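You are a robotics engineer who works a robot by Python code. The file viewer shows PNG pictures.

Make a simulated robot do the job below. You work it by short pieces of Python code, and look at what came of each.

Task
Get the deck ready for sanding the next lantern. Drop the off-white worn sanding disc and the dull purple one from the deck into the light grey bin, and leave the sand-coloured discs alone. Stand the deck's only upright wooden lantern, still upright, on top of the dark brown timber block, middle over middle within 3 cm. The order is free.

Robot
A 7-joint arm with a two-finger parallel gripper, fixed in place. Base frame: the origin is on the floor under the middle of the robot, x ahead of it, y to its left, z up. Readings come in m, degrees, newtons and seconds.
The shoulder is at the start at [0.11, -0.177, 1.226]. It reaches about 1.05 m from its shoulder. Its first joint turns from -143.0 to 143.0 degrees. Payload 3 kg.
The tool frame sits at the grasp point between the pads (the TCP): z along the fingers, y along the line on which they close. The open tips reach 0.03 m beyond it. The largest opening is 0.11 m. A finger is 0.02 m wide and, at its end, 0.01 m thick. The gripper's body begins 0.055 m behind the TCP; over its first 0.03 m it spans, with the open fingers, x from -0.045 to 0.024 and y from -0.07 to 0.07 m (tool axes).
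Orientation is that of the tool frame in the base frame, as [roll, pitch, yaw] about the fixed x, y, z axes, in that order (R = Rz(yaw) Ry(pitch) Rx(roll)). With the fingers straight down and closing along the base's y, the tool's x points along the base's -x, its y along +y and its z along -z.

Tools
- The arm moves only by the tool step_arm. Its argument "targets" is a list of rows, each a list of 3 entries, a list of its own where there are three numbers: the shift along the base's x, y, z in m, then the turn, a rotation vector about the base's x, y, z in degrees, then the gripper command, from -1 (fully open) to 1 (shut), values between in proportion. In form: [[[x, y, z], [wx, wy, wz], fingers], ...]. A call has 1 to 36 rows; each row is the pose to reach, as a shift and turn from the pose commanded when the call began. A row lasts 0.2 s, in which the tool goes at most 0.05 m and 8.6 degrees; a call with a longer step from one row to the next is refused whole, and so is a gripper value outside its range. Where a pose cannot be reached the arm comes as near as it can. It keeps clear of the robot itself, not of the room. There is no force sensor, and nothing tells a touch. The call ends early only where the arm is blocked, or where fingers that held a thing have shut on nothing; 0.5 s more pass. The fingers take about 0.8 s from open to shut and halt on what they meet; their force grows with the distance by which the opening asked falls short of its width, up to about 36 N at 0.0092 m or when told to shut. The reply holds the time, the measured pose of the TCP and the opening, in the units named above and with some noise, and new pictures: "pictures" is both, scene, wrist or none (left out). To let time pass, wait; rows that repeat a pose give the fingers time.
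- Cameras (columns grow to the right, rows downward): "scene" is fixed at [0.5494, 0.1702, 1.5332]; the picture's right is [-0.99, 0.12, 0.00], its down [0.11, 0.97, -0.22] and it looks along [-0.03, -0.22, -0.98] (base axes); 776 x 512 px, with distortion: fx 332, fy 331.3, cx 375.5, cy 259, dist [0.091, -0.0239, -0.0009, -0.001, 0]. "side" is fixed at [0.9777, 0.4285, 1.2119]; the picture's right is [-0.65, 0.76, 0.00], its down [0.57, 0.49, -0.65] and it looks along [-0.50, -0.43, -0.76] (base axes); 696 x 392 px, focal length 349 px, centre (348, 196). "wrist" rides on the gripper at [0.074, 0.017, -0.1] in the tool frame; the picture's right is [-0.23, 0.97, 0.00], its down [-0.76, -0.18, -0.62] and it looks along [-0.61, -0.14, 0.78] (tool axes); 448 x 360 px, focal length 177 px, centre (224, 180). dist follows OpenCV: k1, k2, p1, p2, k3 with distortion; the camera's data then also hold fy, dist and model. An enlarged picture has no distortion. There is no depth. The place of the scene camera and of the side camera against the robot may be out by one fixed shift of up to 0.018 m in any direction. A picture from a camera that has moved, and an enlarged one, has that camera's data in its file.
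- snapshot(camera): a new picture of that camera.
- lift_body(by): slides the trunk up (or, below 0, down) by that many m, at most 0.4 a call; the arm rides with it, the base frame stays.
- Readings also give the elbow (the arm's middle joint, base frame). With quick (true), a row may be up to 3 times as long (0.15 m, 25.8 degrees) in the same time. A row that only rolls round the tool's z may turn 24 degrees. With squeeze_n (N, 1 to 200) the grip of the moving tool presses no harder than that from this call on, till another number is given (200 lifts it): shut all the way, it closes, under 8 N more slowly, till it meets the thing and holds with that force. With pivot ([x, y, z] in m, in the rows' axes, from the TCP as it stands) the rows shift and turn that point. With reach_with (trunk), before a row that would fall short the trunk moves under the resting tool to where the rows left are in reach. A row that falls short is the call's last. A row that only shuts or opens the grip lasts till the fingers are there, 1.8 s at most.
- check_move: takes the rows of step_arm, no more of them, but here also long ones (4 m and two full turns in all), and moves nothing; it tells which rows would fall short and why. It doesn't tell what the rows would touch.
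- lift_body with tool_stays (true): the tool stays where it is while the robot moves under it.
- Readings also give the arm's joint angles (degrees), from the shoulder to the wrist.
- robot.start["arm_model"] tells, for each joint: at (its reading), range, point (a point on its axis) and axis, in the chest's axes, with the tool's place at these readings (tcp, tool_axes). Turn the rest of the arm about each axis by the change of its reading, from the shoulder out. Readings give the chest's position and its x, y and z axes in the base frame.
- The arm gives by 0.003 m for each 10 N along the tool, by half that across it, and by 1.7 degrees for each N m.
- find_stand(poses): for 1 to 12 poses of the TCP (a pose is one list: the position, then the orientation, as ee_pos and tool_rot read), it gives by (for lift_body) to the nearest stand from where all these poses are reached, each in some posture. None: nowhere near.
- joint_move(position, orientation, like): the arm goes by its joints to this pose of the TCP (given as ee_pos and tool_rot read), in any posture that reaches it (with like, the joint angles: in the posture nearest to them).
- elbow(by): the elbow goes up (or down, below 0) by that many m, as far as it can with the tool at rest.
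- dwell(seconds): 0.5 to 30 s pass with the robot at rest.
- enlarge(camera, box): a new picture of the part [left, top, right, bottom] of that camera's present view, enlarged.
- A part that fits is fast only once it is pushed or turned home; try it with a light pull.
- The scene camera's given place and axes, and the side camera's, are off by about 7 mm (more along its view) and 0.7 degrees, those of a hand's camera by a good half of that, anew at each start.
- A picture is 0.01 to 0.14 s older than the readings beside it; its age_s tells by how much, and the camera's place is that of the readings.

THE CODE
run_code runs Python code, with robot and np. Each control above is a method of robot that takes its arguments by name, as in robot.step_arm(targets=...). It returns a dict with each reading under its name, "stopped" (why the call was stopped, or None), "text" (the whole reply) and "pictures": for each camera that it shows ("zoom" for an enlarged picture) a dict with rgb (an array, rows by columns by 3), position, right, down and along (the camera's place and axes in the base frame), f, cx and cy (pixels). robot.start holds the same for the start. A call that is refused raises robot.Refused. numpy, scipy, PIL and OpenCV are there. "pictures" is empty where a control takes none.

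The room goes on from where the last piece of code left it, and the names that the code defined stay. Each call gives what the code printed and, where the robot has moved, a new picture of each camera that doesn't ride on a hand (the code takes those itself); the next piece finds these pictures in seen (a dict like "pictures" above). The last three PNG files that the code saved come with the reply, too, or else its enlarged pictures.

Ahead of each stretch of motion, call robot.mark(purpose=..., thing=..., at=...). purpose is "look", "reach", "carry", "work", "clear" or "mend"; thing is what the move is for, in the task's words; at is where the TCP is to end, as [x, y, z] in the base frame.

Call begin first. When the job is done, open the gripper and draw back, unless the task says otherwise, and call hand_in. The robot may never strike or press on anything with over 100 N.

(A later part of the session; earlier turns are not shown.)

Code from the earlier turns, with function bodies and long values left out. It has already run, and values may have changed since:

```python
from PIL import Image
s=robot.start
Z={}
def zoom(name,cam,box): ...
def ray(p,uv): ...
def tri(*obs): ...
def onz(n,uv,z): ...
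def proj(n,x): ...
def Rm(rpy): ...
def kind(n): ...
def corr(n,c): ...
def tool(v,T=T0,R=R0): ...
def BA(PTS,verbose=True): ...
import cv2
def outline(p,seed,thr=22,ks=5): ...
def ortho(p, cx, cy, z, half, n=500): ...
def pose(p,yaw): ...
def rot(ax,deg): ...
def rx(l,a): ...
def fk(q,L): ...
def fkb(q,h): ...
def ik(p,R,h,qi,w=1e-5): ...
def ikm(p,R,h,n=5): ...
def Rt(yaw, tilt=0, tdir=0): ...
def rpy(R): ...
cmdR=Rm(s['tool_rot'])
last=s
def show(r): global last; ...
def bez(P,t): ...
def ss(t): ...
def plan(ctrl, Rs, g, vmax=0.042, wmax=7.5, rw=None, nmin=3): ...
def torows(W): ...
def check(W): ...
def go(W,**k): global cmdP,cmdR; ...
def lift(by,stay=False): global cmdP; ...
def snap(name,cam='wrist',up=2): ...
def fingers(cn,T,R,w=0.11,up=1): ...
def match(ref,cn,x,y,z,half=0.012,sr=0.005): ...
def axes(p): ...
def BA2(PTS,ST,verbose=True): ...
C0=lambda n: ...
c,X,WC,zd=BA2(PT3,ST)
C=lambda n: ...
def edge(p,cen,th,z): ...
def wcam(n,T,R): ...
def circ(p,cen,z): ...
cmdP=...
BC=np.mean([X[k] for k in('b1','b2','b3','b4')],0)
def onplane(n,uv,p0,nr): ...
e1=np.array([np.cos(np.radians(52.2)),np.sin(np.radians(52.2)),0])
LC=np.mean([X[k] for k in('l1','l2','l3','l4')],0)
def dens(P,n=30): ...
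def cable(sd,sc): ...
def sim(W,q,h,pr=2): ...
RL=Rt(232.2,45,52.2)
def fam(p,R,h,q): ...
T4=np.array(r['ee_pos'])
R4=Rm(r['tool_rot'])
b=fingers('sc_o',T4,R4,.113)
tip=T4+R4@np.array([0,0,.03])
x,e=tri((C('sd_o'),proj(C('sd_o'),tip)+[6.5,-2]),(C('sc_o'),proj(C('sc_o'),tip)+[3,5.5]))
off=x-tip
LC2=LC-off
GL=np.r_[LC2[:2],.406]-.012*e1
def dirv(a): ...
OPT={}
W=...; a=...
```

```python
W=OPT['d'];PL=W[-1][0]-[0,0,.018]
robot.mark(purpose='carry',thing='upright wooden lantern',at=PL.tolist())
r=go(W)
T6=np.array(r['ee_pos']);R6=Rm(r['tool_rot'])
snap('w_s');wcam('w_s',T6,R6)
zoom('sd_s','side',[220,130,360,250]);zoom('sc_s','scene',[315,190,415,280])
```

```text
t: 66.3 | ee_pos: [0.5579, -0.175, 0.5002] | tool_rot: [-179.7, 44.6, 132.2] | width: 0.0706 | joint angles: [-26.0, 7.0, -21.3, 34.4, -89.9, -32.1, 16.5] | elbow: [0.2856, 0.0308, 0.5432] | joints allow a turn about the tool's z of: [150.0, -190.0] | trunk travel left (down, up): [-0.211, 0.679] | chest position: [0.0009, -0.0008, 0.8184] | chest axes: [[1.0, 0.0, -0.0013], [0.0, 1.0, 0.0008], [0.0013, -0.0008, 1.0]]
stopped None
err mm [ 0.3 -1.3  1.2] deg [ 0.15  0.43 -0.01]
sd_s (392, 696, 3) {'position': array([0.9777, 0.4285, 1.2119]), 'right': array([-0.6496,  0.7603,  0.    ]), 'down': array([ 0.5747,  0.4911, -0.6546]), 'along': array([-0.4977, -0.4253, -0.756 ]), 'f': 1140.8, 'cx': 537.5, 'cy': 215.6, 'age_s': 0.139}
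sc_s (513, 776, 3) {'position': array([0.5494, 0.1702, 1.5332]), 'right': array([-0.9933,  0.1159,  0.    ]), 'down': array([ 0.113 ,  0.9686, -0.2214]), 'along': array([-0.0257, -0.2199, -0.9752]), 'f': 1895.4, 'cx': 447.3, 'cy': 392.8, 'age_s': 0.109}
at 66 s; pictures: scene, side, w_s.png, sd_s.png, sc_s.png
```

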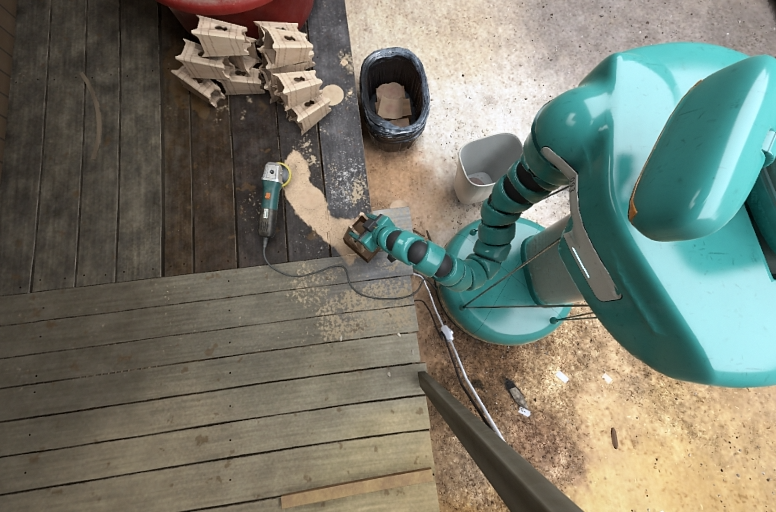

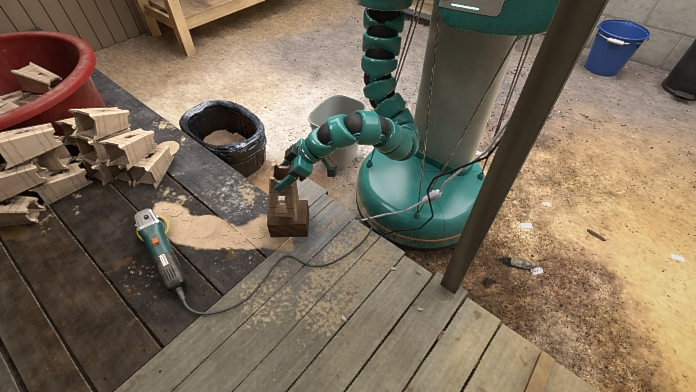

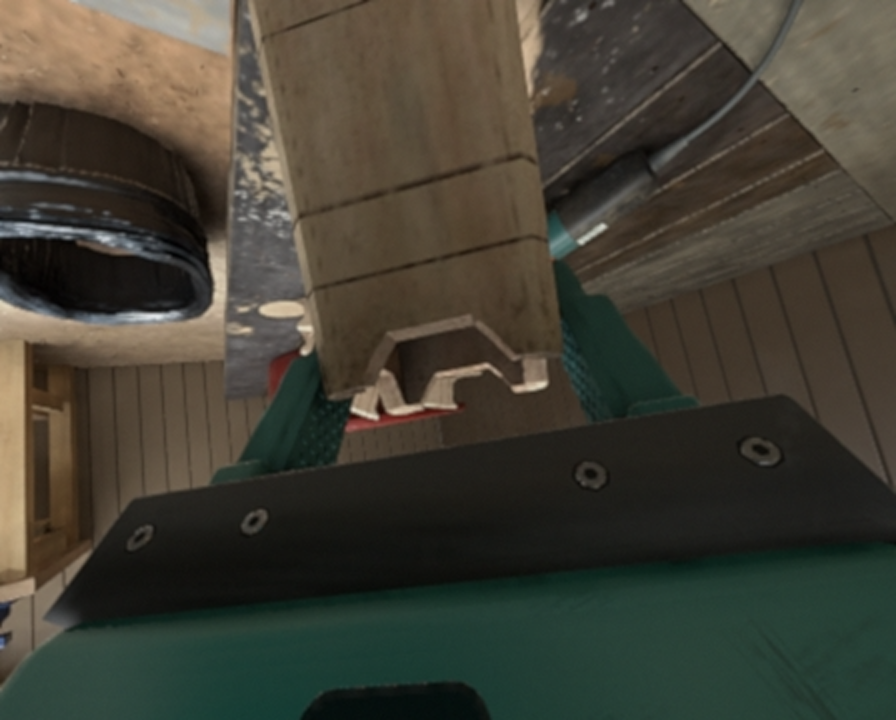

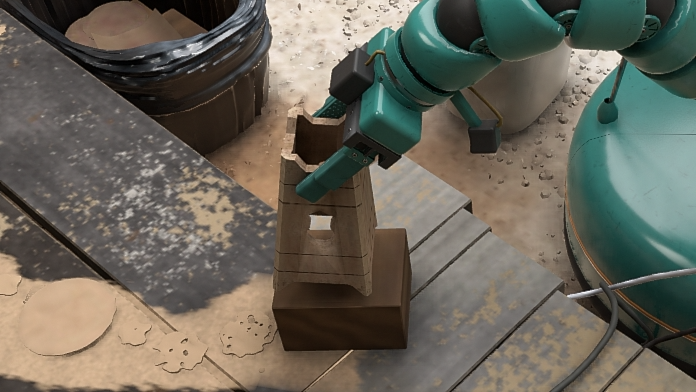

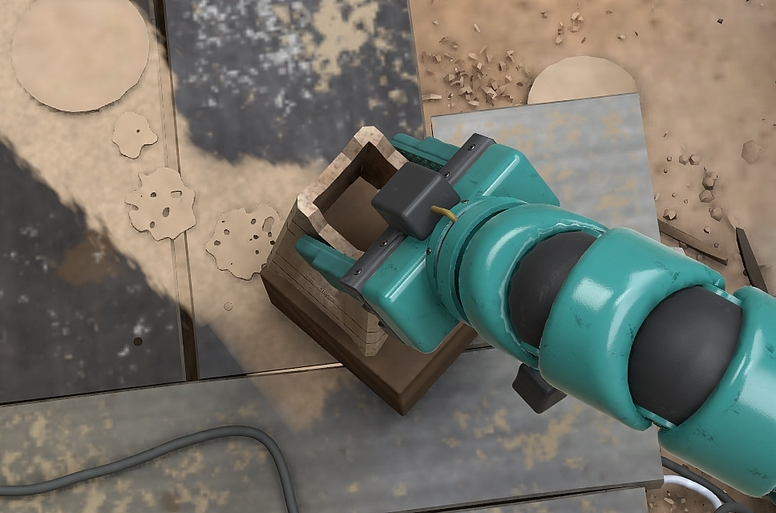

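```python
for n,cam,box in [('sd_t','side',[255,158,325,240]),('sc_t','scene',[335,208,395,268])]:
    p=zoom(n,cam,box);w=p['rgb'].shape[1]
    Image.fromarray(cv2.resize(p['rgb'],None,fx=2,fy=2,interpolation=cv2.INTER_CUBIC)).save(n+'.png')
```

```text
sd_t (392, 696, 3) {'position': array([0.9777, 0.4285, 1.2119]), 'right': array([-0.6496,  0.7603,  0.    ]), 'down': array([ 0.5747,  0.4911, -0.6546]), 'along': array([-0.4977, -0.4253, -0.756 ]), 'f': 1669.5, 'cx': 625.3, 'cy': 181.7, 'age_s': 0.139}
sc_t (513, 776, 3) {'position': array([0.5494, 0.1702, 1.5332]), 'right': array([-0.9933,  0.1159,  0.    ]), 'down': array([ 0.113 ,  0.9686, -0.2214]), 'along': array([-0.0257, -0.2199, -0.9752]), 'f': 2838.2, 'cx': 477.5, 'cy': 435.7, 'age_s': 0.109}
at 66 s; pictures: sd_t.png, sc_t.png
```

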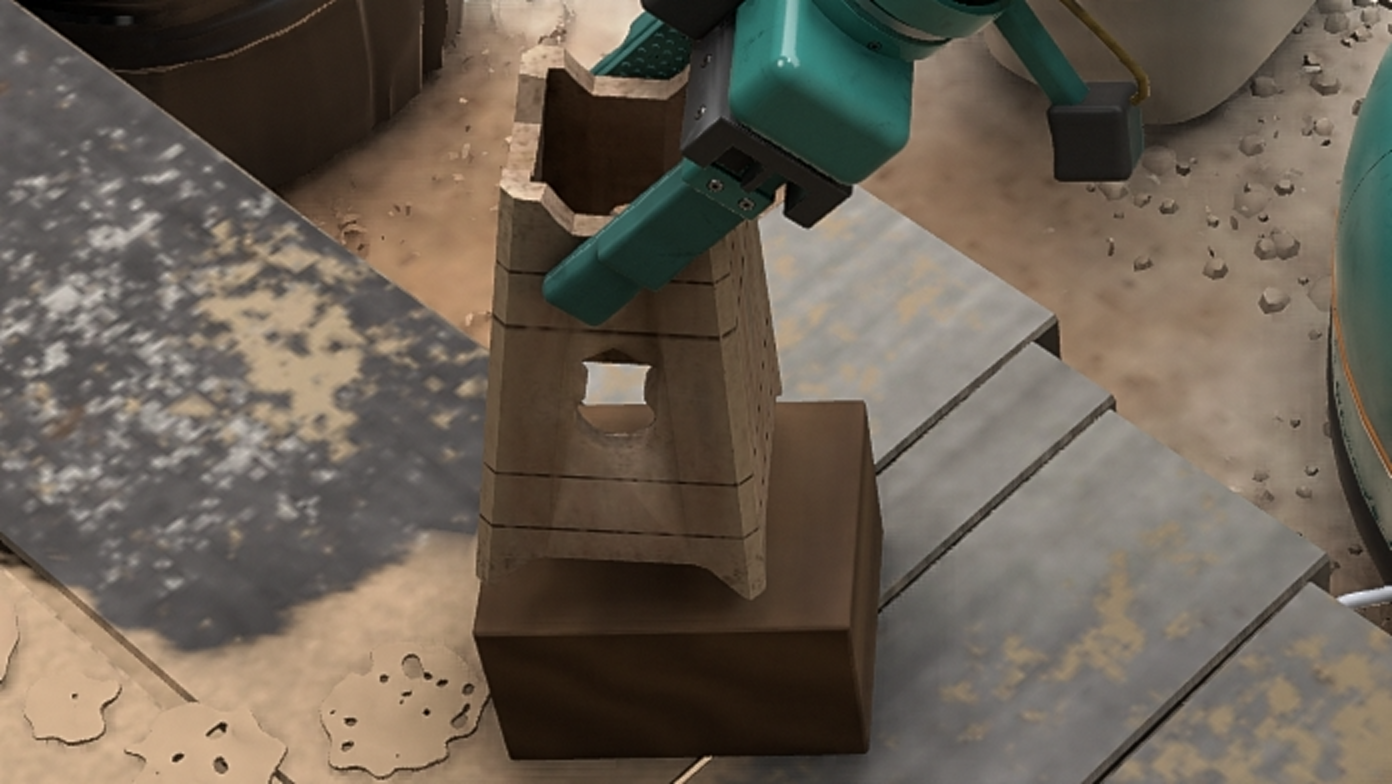

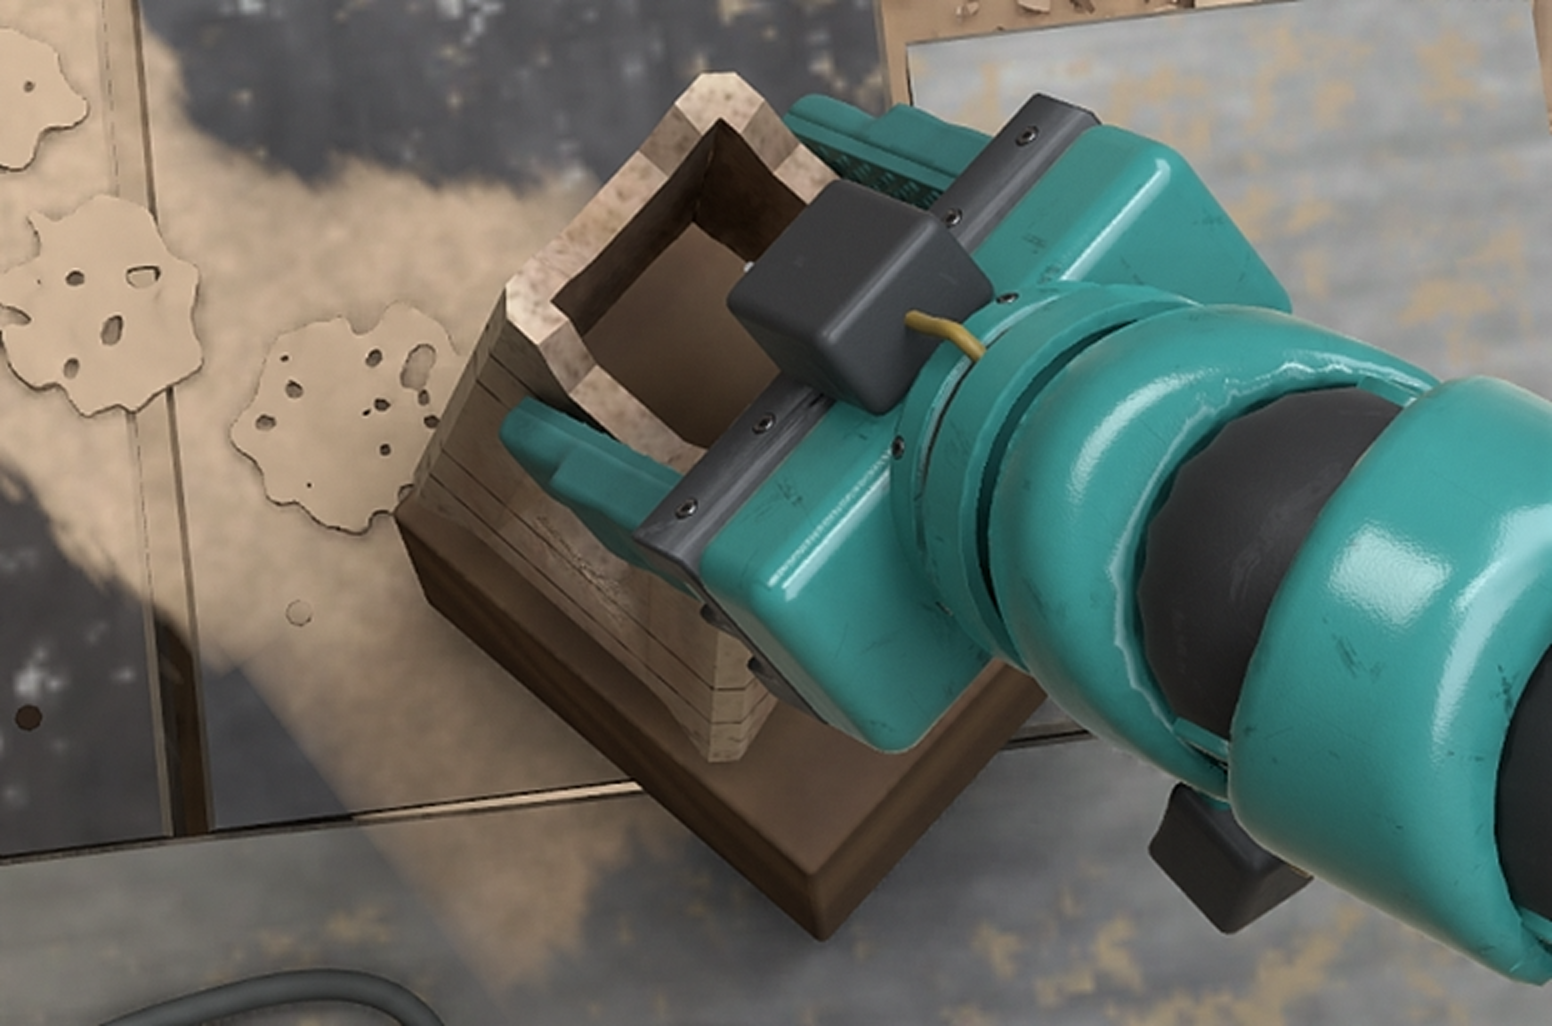

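```python
f1=dirv(-48);f2=dirv(42)
def bl(x): v=np.array(x)-BC;return np.round([v@f1,v@f2,v[2]],4)
Q={}
for k,a,b in [('foot_rear',(708,761),(748,599)),('foot_rear2',(738,761),(766,590)),('foot_front',(413,500),(484,584)),('top_fr',(721,119),(548,69)),('top_fl',(551,301),(532,181)),('gr_rear',(713,721),(744,537)),('gr_front',(421,491),(492,526)),('gr2_rear',(716,688),(738,484)),('gr2_front',(429,473),(496,472)),('b3',(816,874),(849,629)),('b4',(396,513),(474,634))]:
    x,e=tri((C('sc_t'),np.array(a)/2),(C('sd_t'),np.array(b)/2));Q[k]=x;print(k,bl(x),e)
print('tcp',bl(T6))
for a,b in [((492,526),(744,537)),((496,472),(738,484)),((505,326),(721,338)),((484,584),(748,599)),((474,634),(849,629))]:
    off_=.046 if a[1]>400 else .038
    u=bl(onplane('sd_t',np.array(a)/2,BC+f2*off_,f2));v=bl(onplane('sd_t',np.array(b)/2,BC+f2*off_,f2));print(u,v,np.degrees(np.arctan2(u[2]-v[2],u[0]-v[0])),(u+v)/2)
```

```text
foot_rear [-0.0299  0.0475  0.0139] [0.0003, 0.0003]
foot_rear2 [-0.0351  0.0431  0.013 ] [0.0, 0.0]
foot_front [0.0545 0.0478 0.0253] [0.0002, 0.0002]
top_fr [ 0.0157 -0.0212  0.1894] [0.0002, 0.0002]
top_fl [0.0152 0.0269 0.1904] [0.0006, 0.0006]
gr_rear [-0.0313  0.0447  0.0434] [0.0002, 0.0002]
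gr_front [0.0457 0.0502 0.0584] [0.0004, 0.0004]
gr2_rear [-0.0322  0.0429  0.0681] [0.0002, 0.0002]
gr2_front [0.0397 0.0504 0.0854] [0.0005, 0.0005]
b3 [-0.0615  0.0486 -0.0022] [0.0002, 0.0002]
b4 [ 0.0623  0.0486 -0.0005] [0.0002, 0.0002]
tcp [-0.0108 -0.0007  0.1748]
[0.0476 0.046  0.0532] [-0.0318  0.046   0.0449] 5.9676832807722775 [0.0079  0.046   0.04905]
[0.0417 0.046  0.0803] [-0.033   0.046   0.0719] 6.415946368377478 [0.00435 0.046   0.0761 ]
[0.0298 0.038  0.1396] [-0.0343  0.038   0.1322] 6.585337346997409 [-0.00225  0.038    0.1359 ]
[0.0554 0.046  0.0231] [-0.0293  0.046   0.0121] 7.399594659887111 [0.01305 0.046   0.0176 ]
[ 0.0634  0.046  -0.0039] [-0.0608  0.046  -0.0055] 0.7380690534580424 [ 0.0013  0.046  -0.0047]
at 66 s; pictures: none, as the robot has not moved
```

```python
P0=cmdP.copy();W=[]
for a,b,z in [(-.003,-.0005,-.002),(-.008,-.001,-.007),(-.011,-.0015,-.012),(-.0105,-.0015,-.0155),(-.007,-.0015,-.0168),(-.0025,-.0015,-.0183),(.0015,-.0015,-.0197),(.0035,-.0015,-.0207)]:
    W.append((P0+a*f1+b*f2+[0,0,z],cmdR.copy(),1))
if check(W):
    r=go(W)
    for n,cam,box in [('sd_u','side',[255,158,325,240]),('sc_u','scene',[335,208,395,268])]:
        p=zoom(n,cam,box)
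        Image.fromarray(cv2.resize(p['rgb'],None,fx=2,fy=2,interpolation=cv2.INTER_CUBIC)).save(n+'.png')
    snap('w_u')
```

```text
8 rows: every row is in reach
t: 68.2 | ee_pos: [0.5588, -0.1784, 0.4821] | tool_rot: [-180.0, 45.2, 132.1] | width: 0.0706 | joint angles: [-24.6, 5.9, -21.9, 34.1, -88.0, -31.0, 18.8] | elbow: [0.2812, 0.0283, 0.5303] | joints allow a turn about the tool's z of: [150.0, -200.0] | trunk travel left (down, up): [-0.211, 0.679] | chest position: [0.0003, -0.0005, 0.8185] | chest axes: [[1.0, 0.0002, -0.0003], [-0.0002, 1.0, 0.0005], [0.0003, -0.0005, 1.0]]
stopped None
err mm [-0.  -1.1  3.8] deg [-0.15 -0.13  0.1 ]
sd_u (392, 696, 3) {'position': array([0.9777, 0.4285, 1.2119]), 'right': array([-0.6496,  0.7603,  0.    ]), 'down': array([ 0.5747,  0.4911, -0.6546]), 'along': array([-0.4977, -0.4253, -0.756 ]), 'f': 1669.5, 'cx': 625.3, 'cy': 181.7, 'age_s': 0.137}
sc_u (513, 776, 3) {'position': array([0.5494, 0.1702, 1.5332]), 'right': array([-0.9933,  0.1159,  0.    ]), 'down': array([ 0.113 ,  0.9686, -0.2214]), 'along': array([-0.0257, -0.2199, -0.9752]), 'f': 2838.2, 'cx': 477.5, 'cy': 435.7, 'age_s': 0.115}
at 72 s; pictures: scene, side, sd_u.png, sc_u.png, w_u.png
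```

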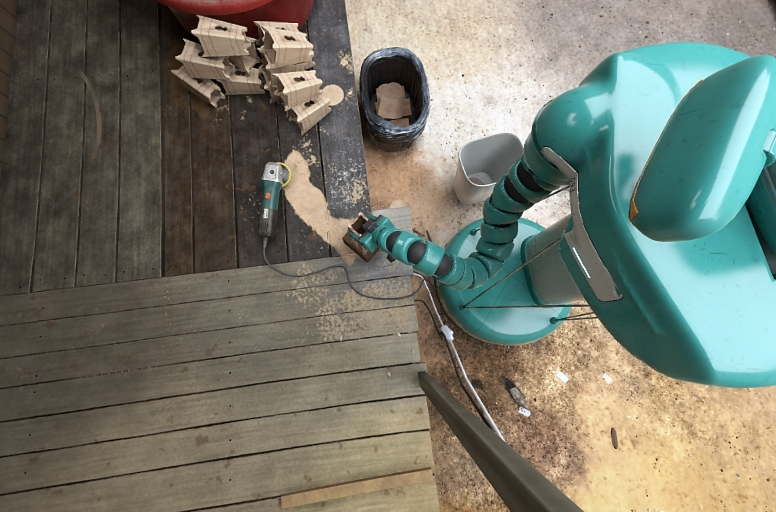

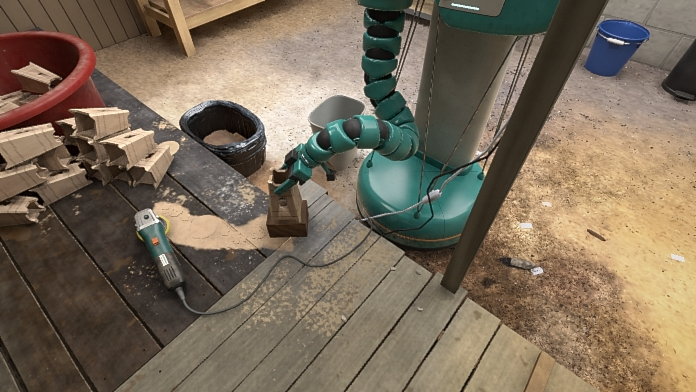

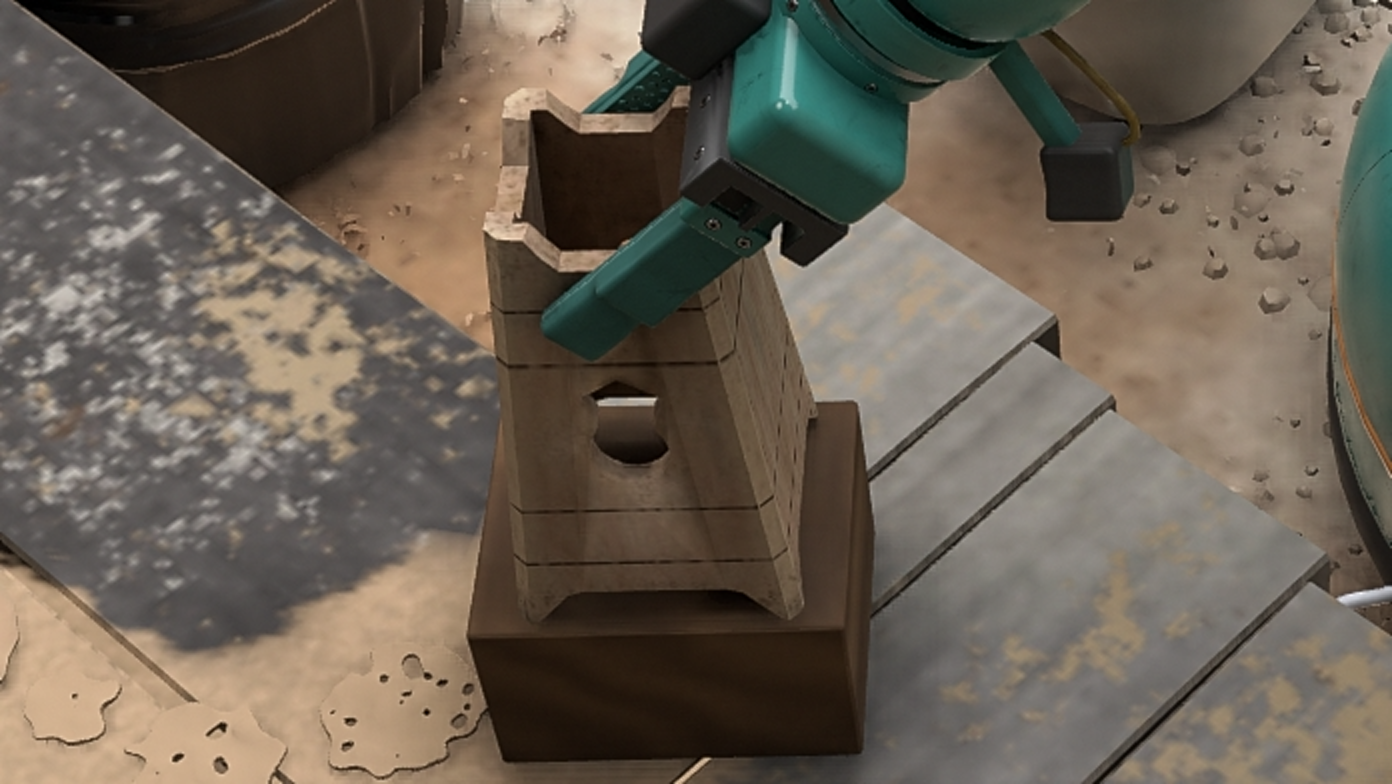

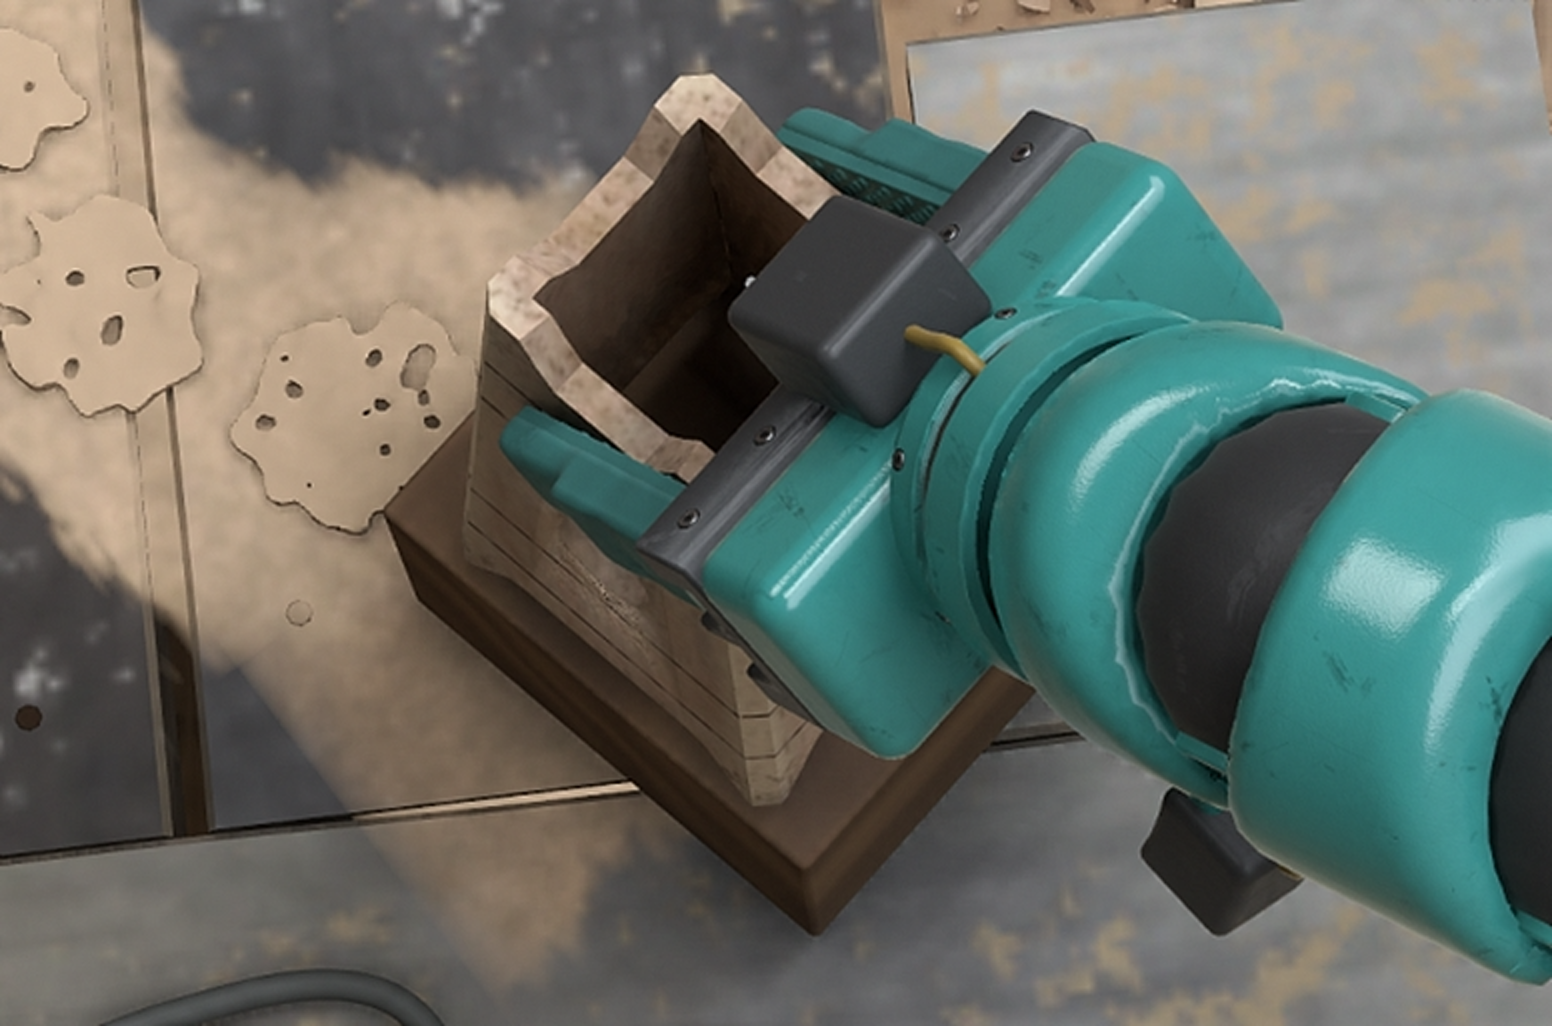

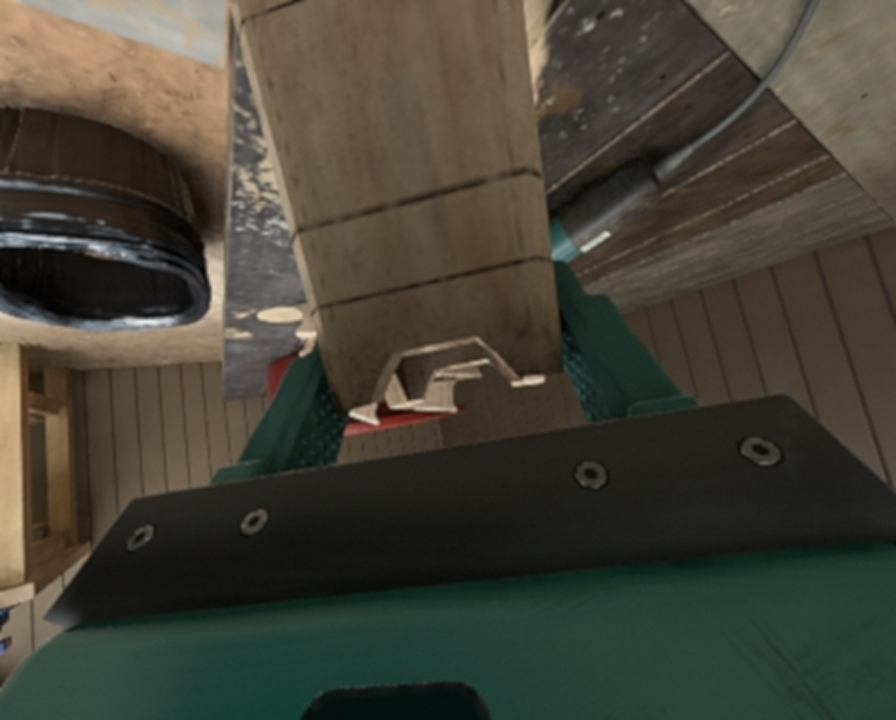

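```python
Pr=cmdP+[0,0,.0025]-.001*f1
robot.mark(purpose='clear',thing='upright wooden lantern',at=(Pr+[0,0,.15]).tolist())
r=go([(Pr,cmdR.copy(),1),(Pr,cmdR.copy(),-1)])
if r['width']>.105:
    r=lift(.15)
for n,cam,box in [('sd_v','side',[255,158,325,240]),('sc_v','scene',[335,208,395,268])]:
    p=zoom(n,cam,box)
    Image.fromarray(cv2.resize(p['rgb'],None,fx=2,fy=2,interpolation=cv2.INTER_CUBIC)).save(n+'.png')
snap('w_v')
```

```text
t: 73.5 | ee_pos: [0.5587, -0.1776, 0.479] | tool_rot: [-179.9, 44.7, 132.1] | width: 0.1101 | joint angles: [-24.6, 5.9, -21.9, 34.1, -88.0, -31.1, 18.9] | elbow: [0.2812, 0.0283, 0.5303] | joints allow a turn about the tool's z of: [150.0, -190.0] | trunk travel left (down, up): [-0.211, 0.679] | chest position: [-0.0002, -0.0004, 0.818] | chest axes: [[1.0, 0.0, -0.0011], [0.0, 1.0, 0.0008], [0.0011, -0.0008, 1.0]]
stopped None
err mm [ 0.5 -1.  -1.8] deg [0.18 0.25 0.03]
t: 76.5 | ee_pos: [0.5601, -0.1785, 0.6308] | tool_rot: [-179.8, 44.6, 132.1] | width: 0.1101 | joint angles: [-24.3, 5.9, -22.6, 34.1, -88.8, -30.8, 18.8] | elbow: [0.2798, 0.0278, 0.683] | trunk travel left (down, up): [-0.361, 0.529] | chest position: [0.0008, -0.0012, 0.9691] | chest axes: [[1.0, 0.0, -0.0011], [0.0, 1.0, 0.0008], [0.0011, -0.0008, 1.0]]
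stopped None
err mm [ 1.9 -1.9  0. ]
sd_v (392, 696, 3) {'position': array([0.9777, 0.4285, 1.2119]), 'right': array([-0.6496,  0.7603,  0.    ]), 'down': array([ 0.5747,  0.4911, -0.6546]), 'along': array([-0.4977, -0.4253, -0.756 ]), 'f': 1669.5, 'cx': 625.3, 'cy': 181.7, 'age_s': 0.135}
sc_v (513, 776, 3) {'position': array([0.5494, 0.1702, 1.5332]), 'right': array([-0.9933,  0.1159,  0.    ]), 'down': array([ 0.113 ,  0.9686, -0.2214]), 'along': array([-0.0257, -0.2199, -0.9752]), 'f': 2838.2, 'cx': 477.5, 'cy': 435.7, 'age_s': 0.138}
at 77 s; pictures: scene, side, sd_v.png, sc_v.png, w_v.png
```

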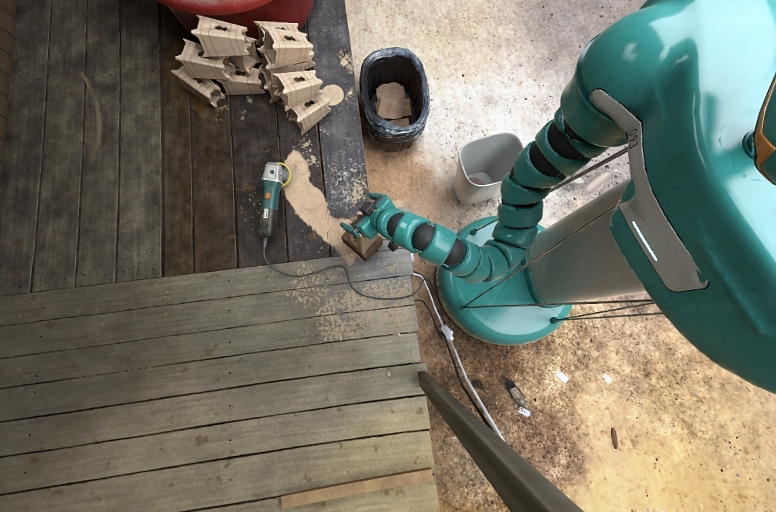

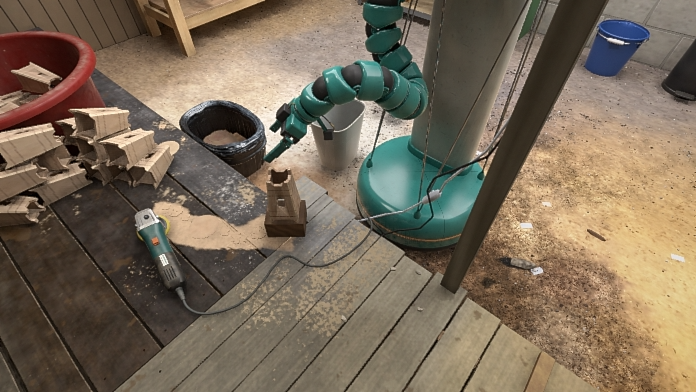

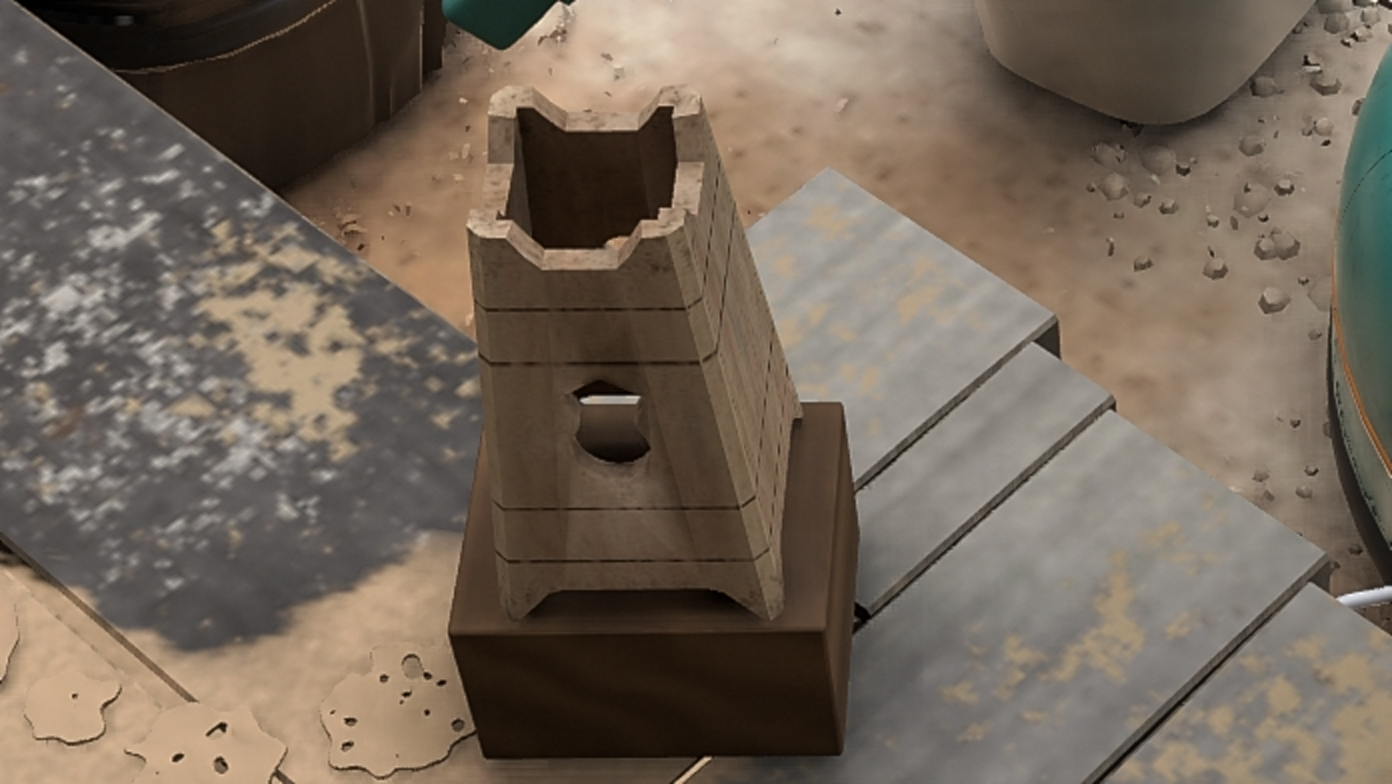

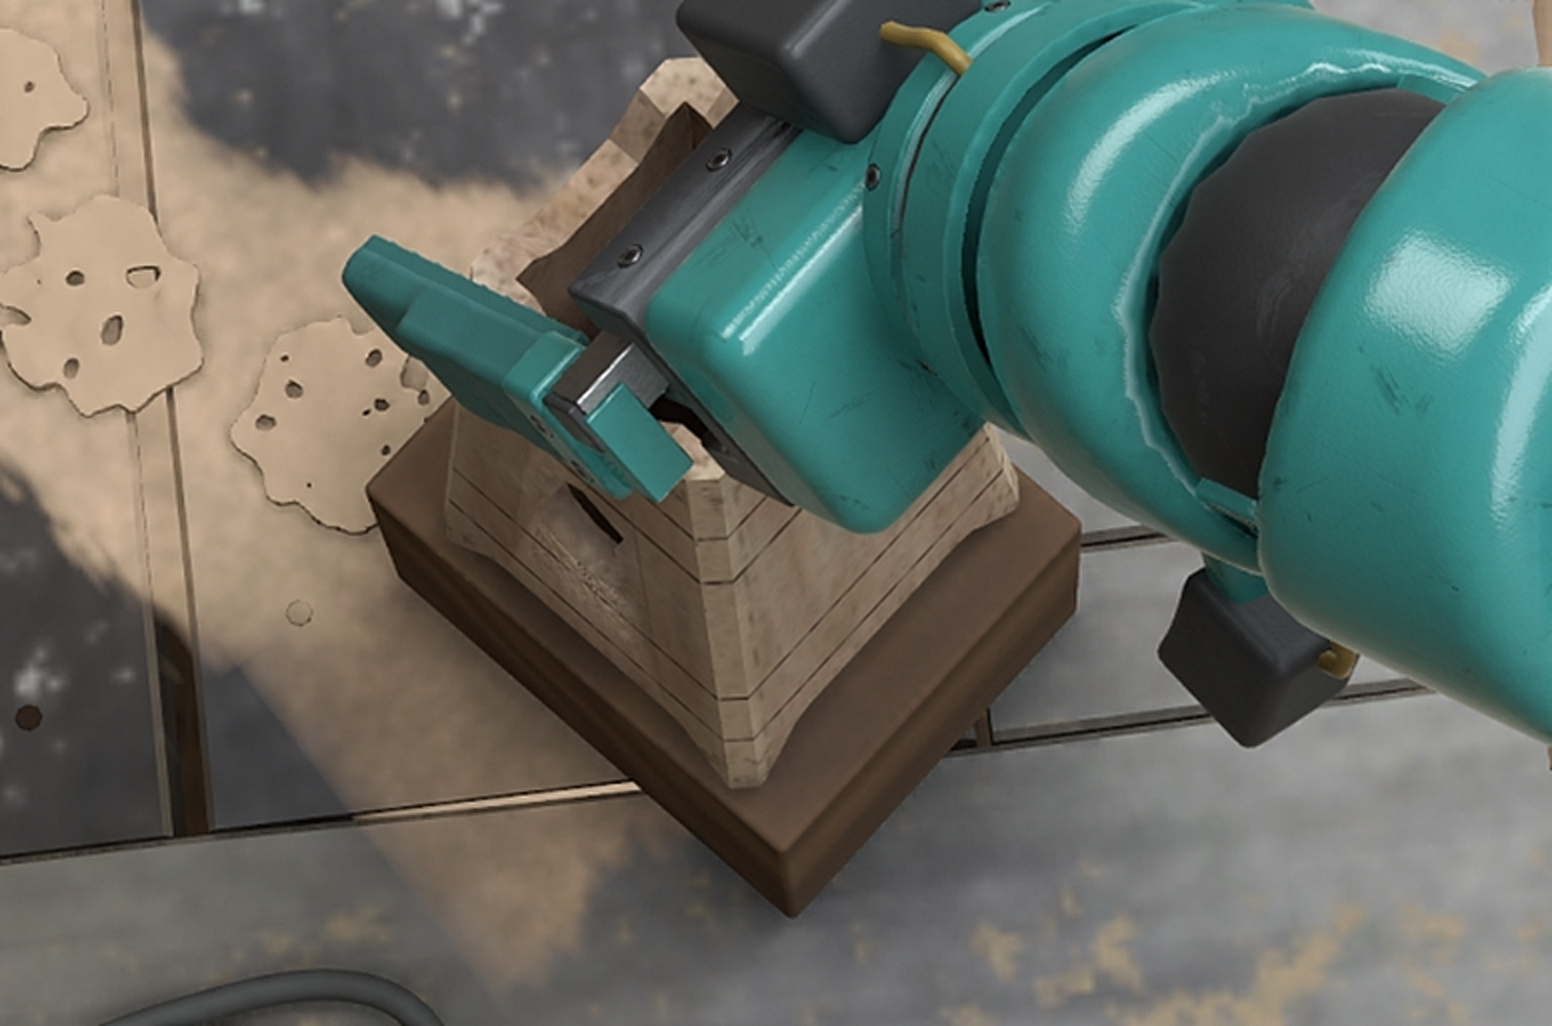

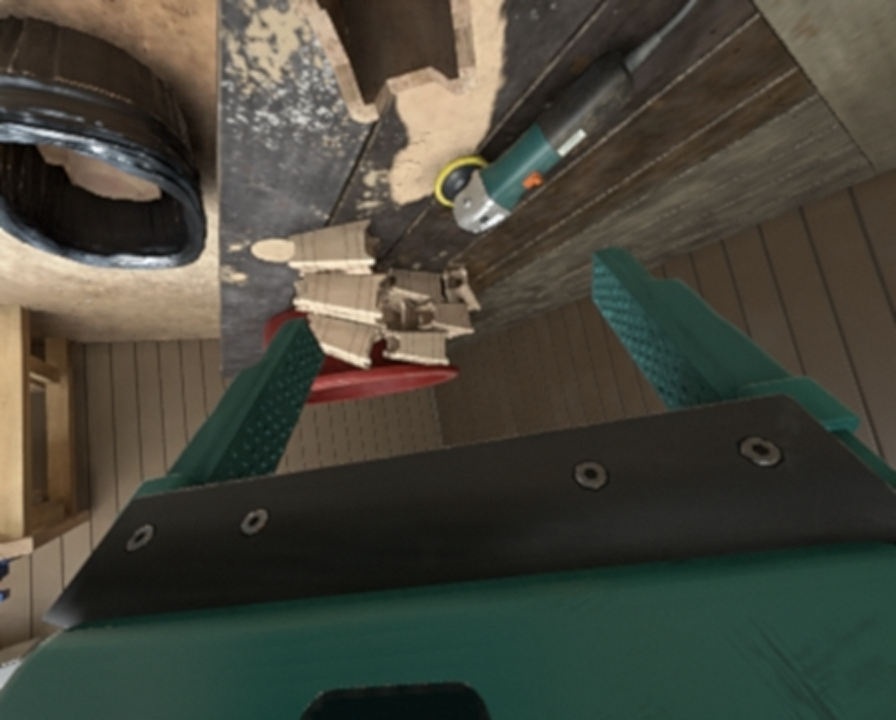

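```python
import time
F={}
for k,a,b in [('foot_rl',(746,787),(778,615)),('foot_fl',(446,535),(508,615)),('foot_rr',(1019,497),(800,414)),('b3',(786,851),(826,629)),('b4',(367,486),(449,633)),('b2',(1081,522),(841,404))]:
    F[k],e=tri((C('sc_v'),np.array(a)/2),(C('sd_v'),np.array(b)/2));print(k,bl(F[k]),e)
print('lantern middle',bl((F['foot_fl']+F['foot_rr'])/2),'block middle',bl((F['b4']+F['b2'])/2))
time.sleep(2)
p=zoom('sd_w','side',[255,158,325,240])
g=lambda n:cv2.cvtColor(Z[n]['rgb'],cv2.COLOR_RGB2GRAY)[130:380,240:420].astype(np.float32)
print('drift px',cv2.phaseCorrelate(g('sd_v'),g('sd_w')))
a=robot.snapshot(camera='scene')['pictures']['scene']['rgb'];b=s['pictures']['scene']['rgb']
Image.fromarray(np.clip(np.abs(a.astype(int)-b)*3,0,255).astype(np.uint8)).save('diff.png')
```

```text
foot_rl [-0.0378  0.0445  0.001 ] [0.0, 0.0]
foot_fl [0.0496 0.046  0.0059] [0.0009, 0.0009]
foot_rr [-0.0392 -0.0447 -0.0011] [0.0, 0.0]
b3 [-0.0537  0.0492 -0.0009] [0.0001, 0.0001]
b4 [0.0708 0.0483 0.0001] [0.0002, 0.0002]
b2 [-0.0532 -0.0496 -0.0018] [0.0, 0.0]
lantern middle [0.0052 0.0006 0.0024] block middle [ 0.0088 -0.0007 -0.0008]
sd_w (392, 696, 3) {'position': array([0.9777, 0.4285, 1.2119]), 'right': array([-0.6496,  0.7603,  0.    ]), 'down': array([ 0.5747,  0.4911, -0.6546]), 'along': array([-0.4977, -0.4253, -0.756 ]), 'f': 1669.5, 'cx': 625.3, 'cy': 181.7, 'age_s': 0.135}
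drift px ((0.006050708710148456, -0.004238456814803726), 0.992462728881836)
at 77 s; pictures: sd_w.png, diff.png
```

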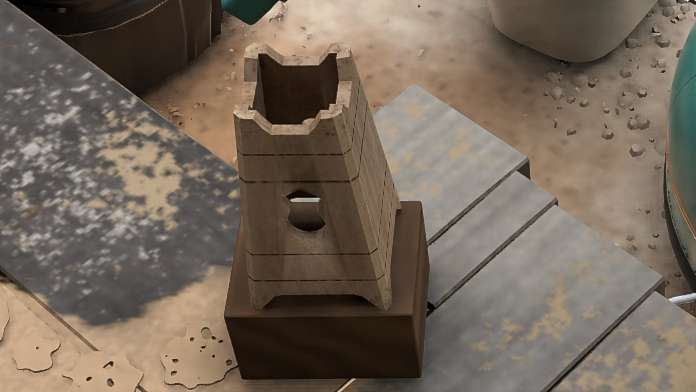

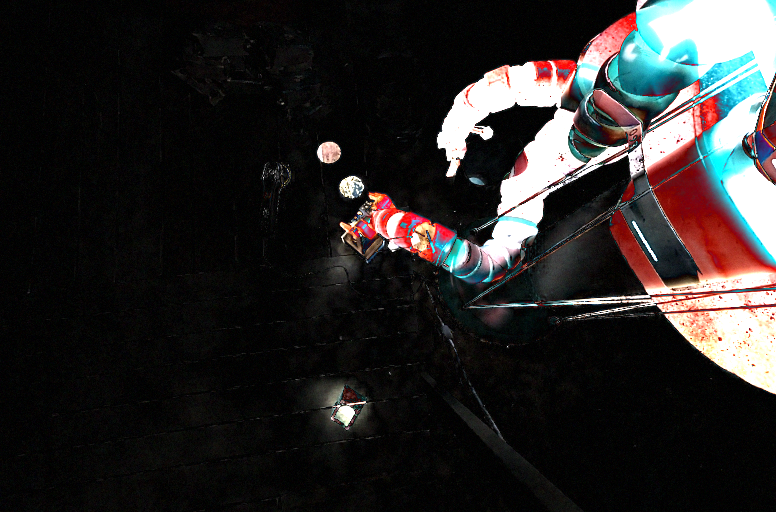

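Request:
hand_in()

```text
Handed in.
```

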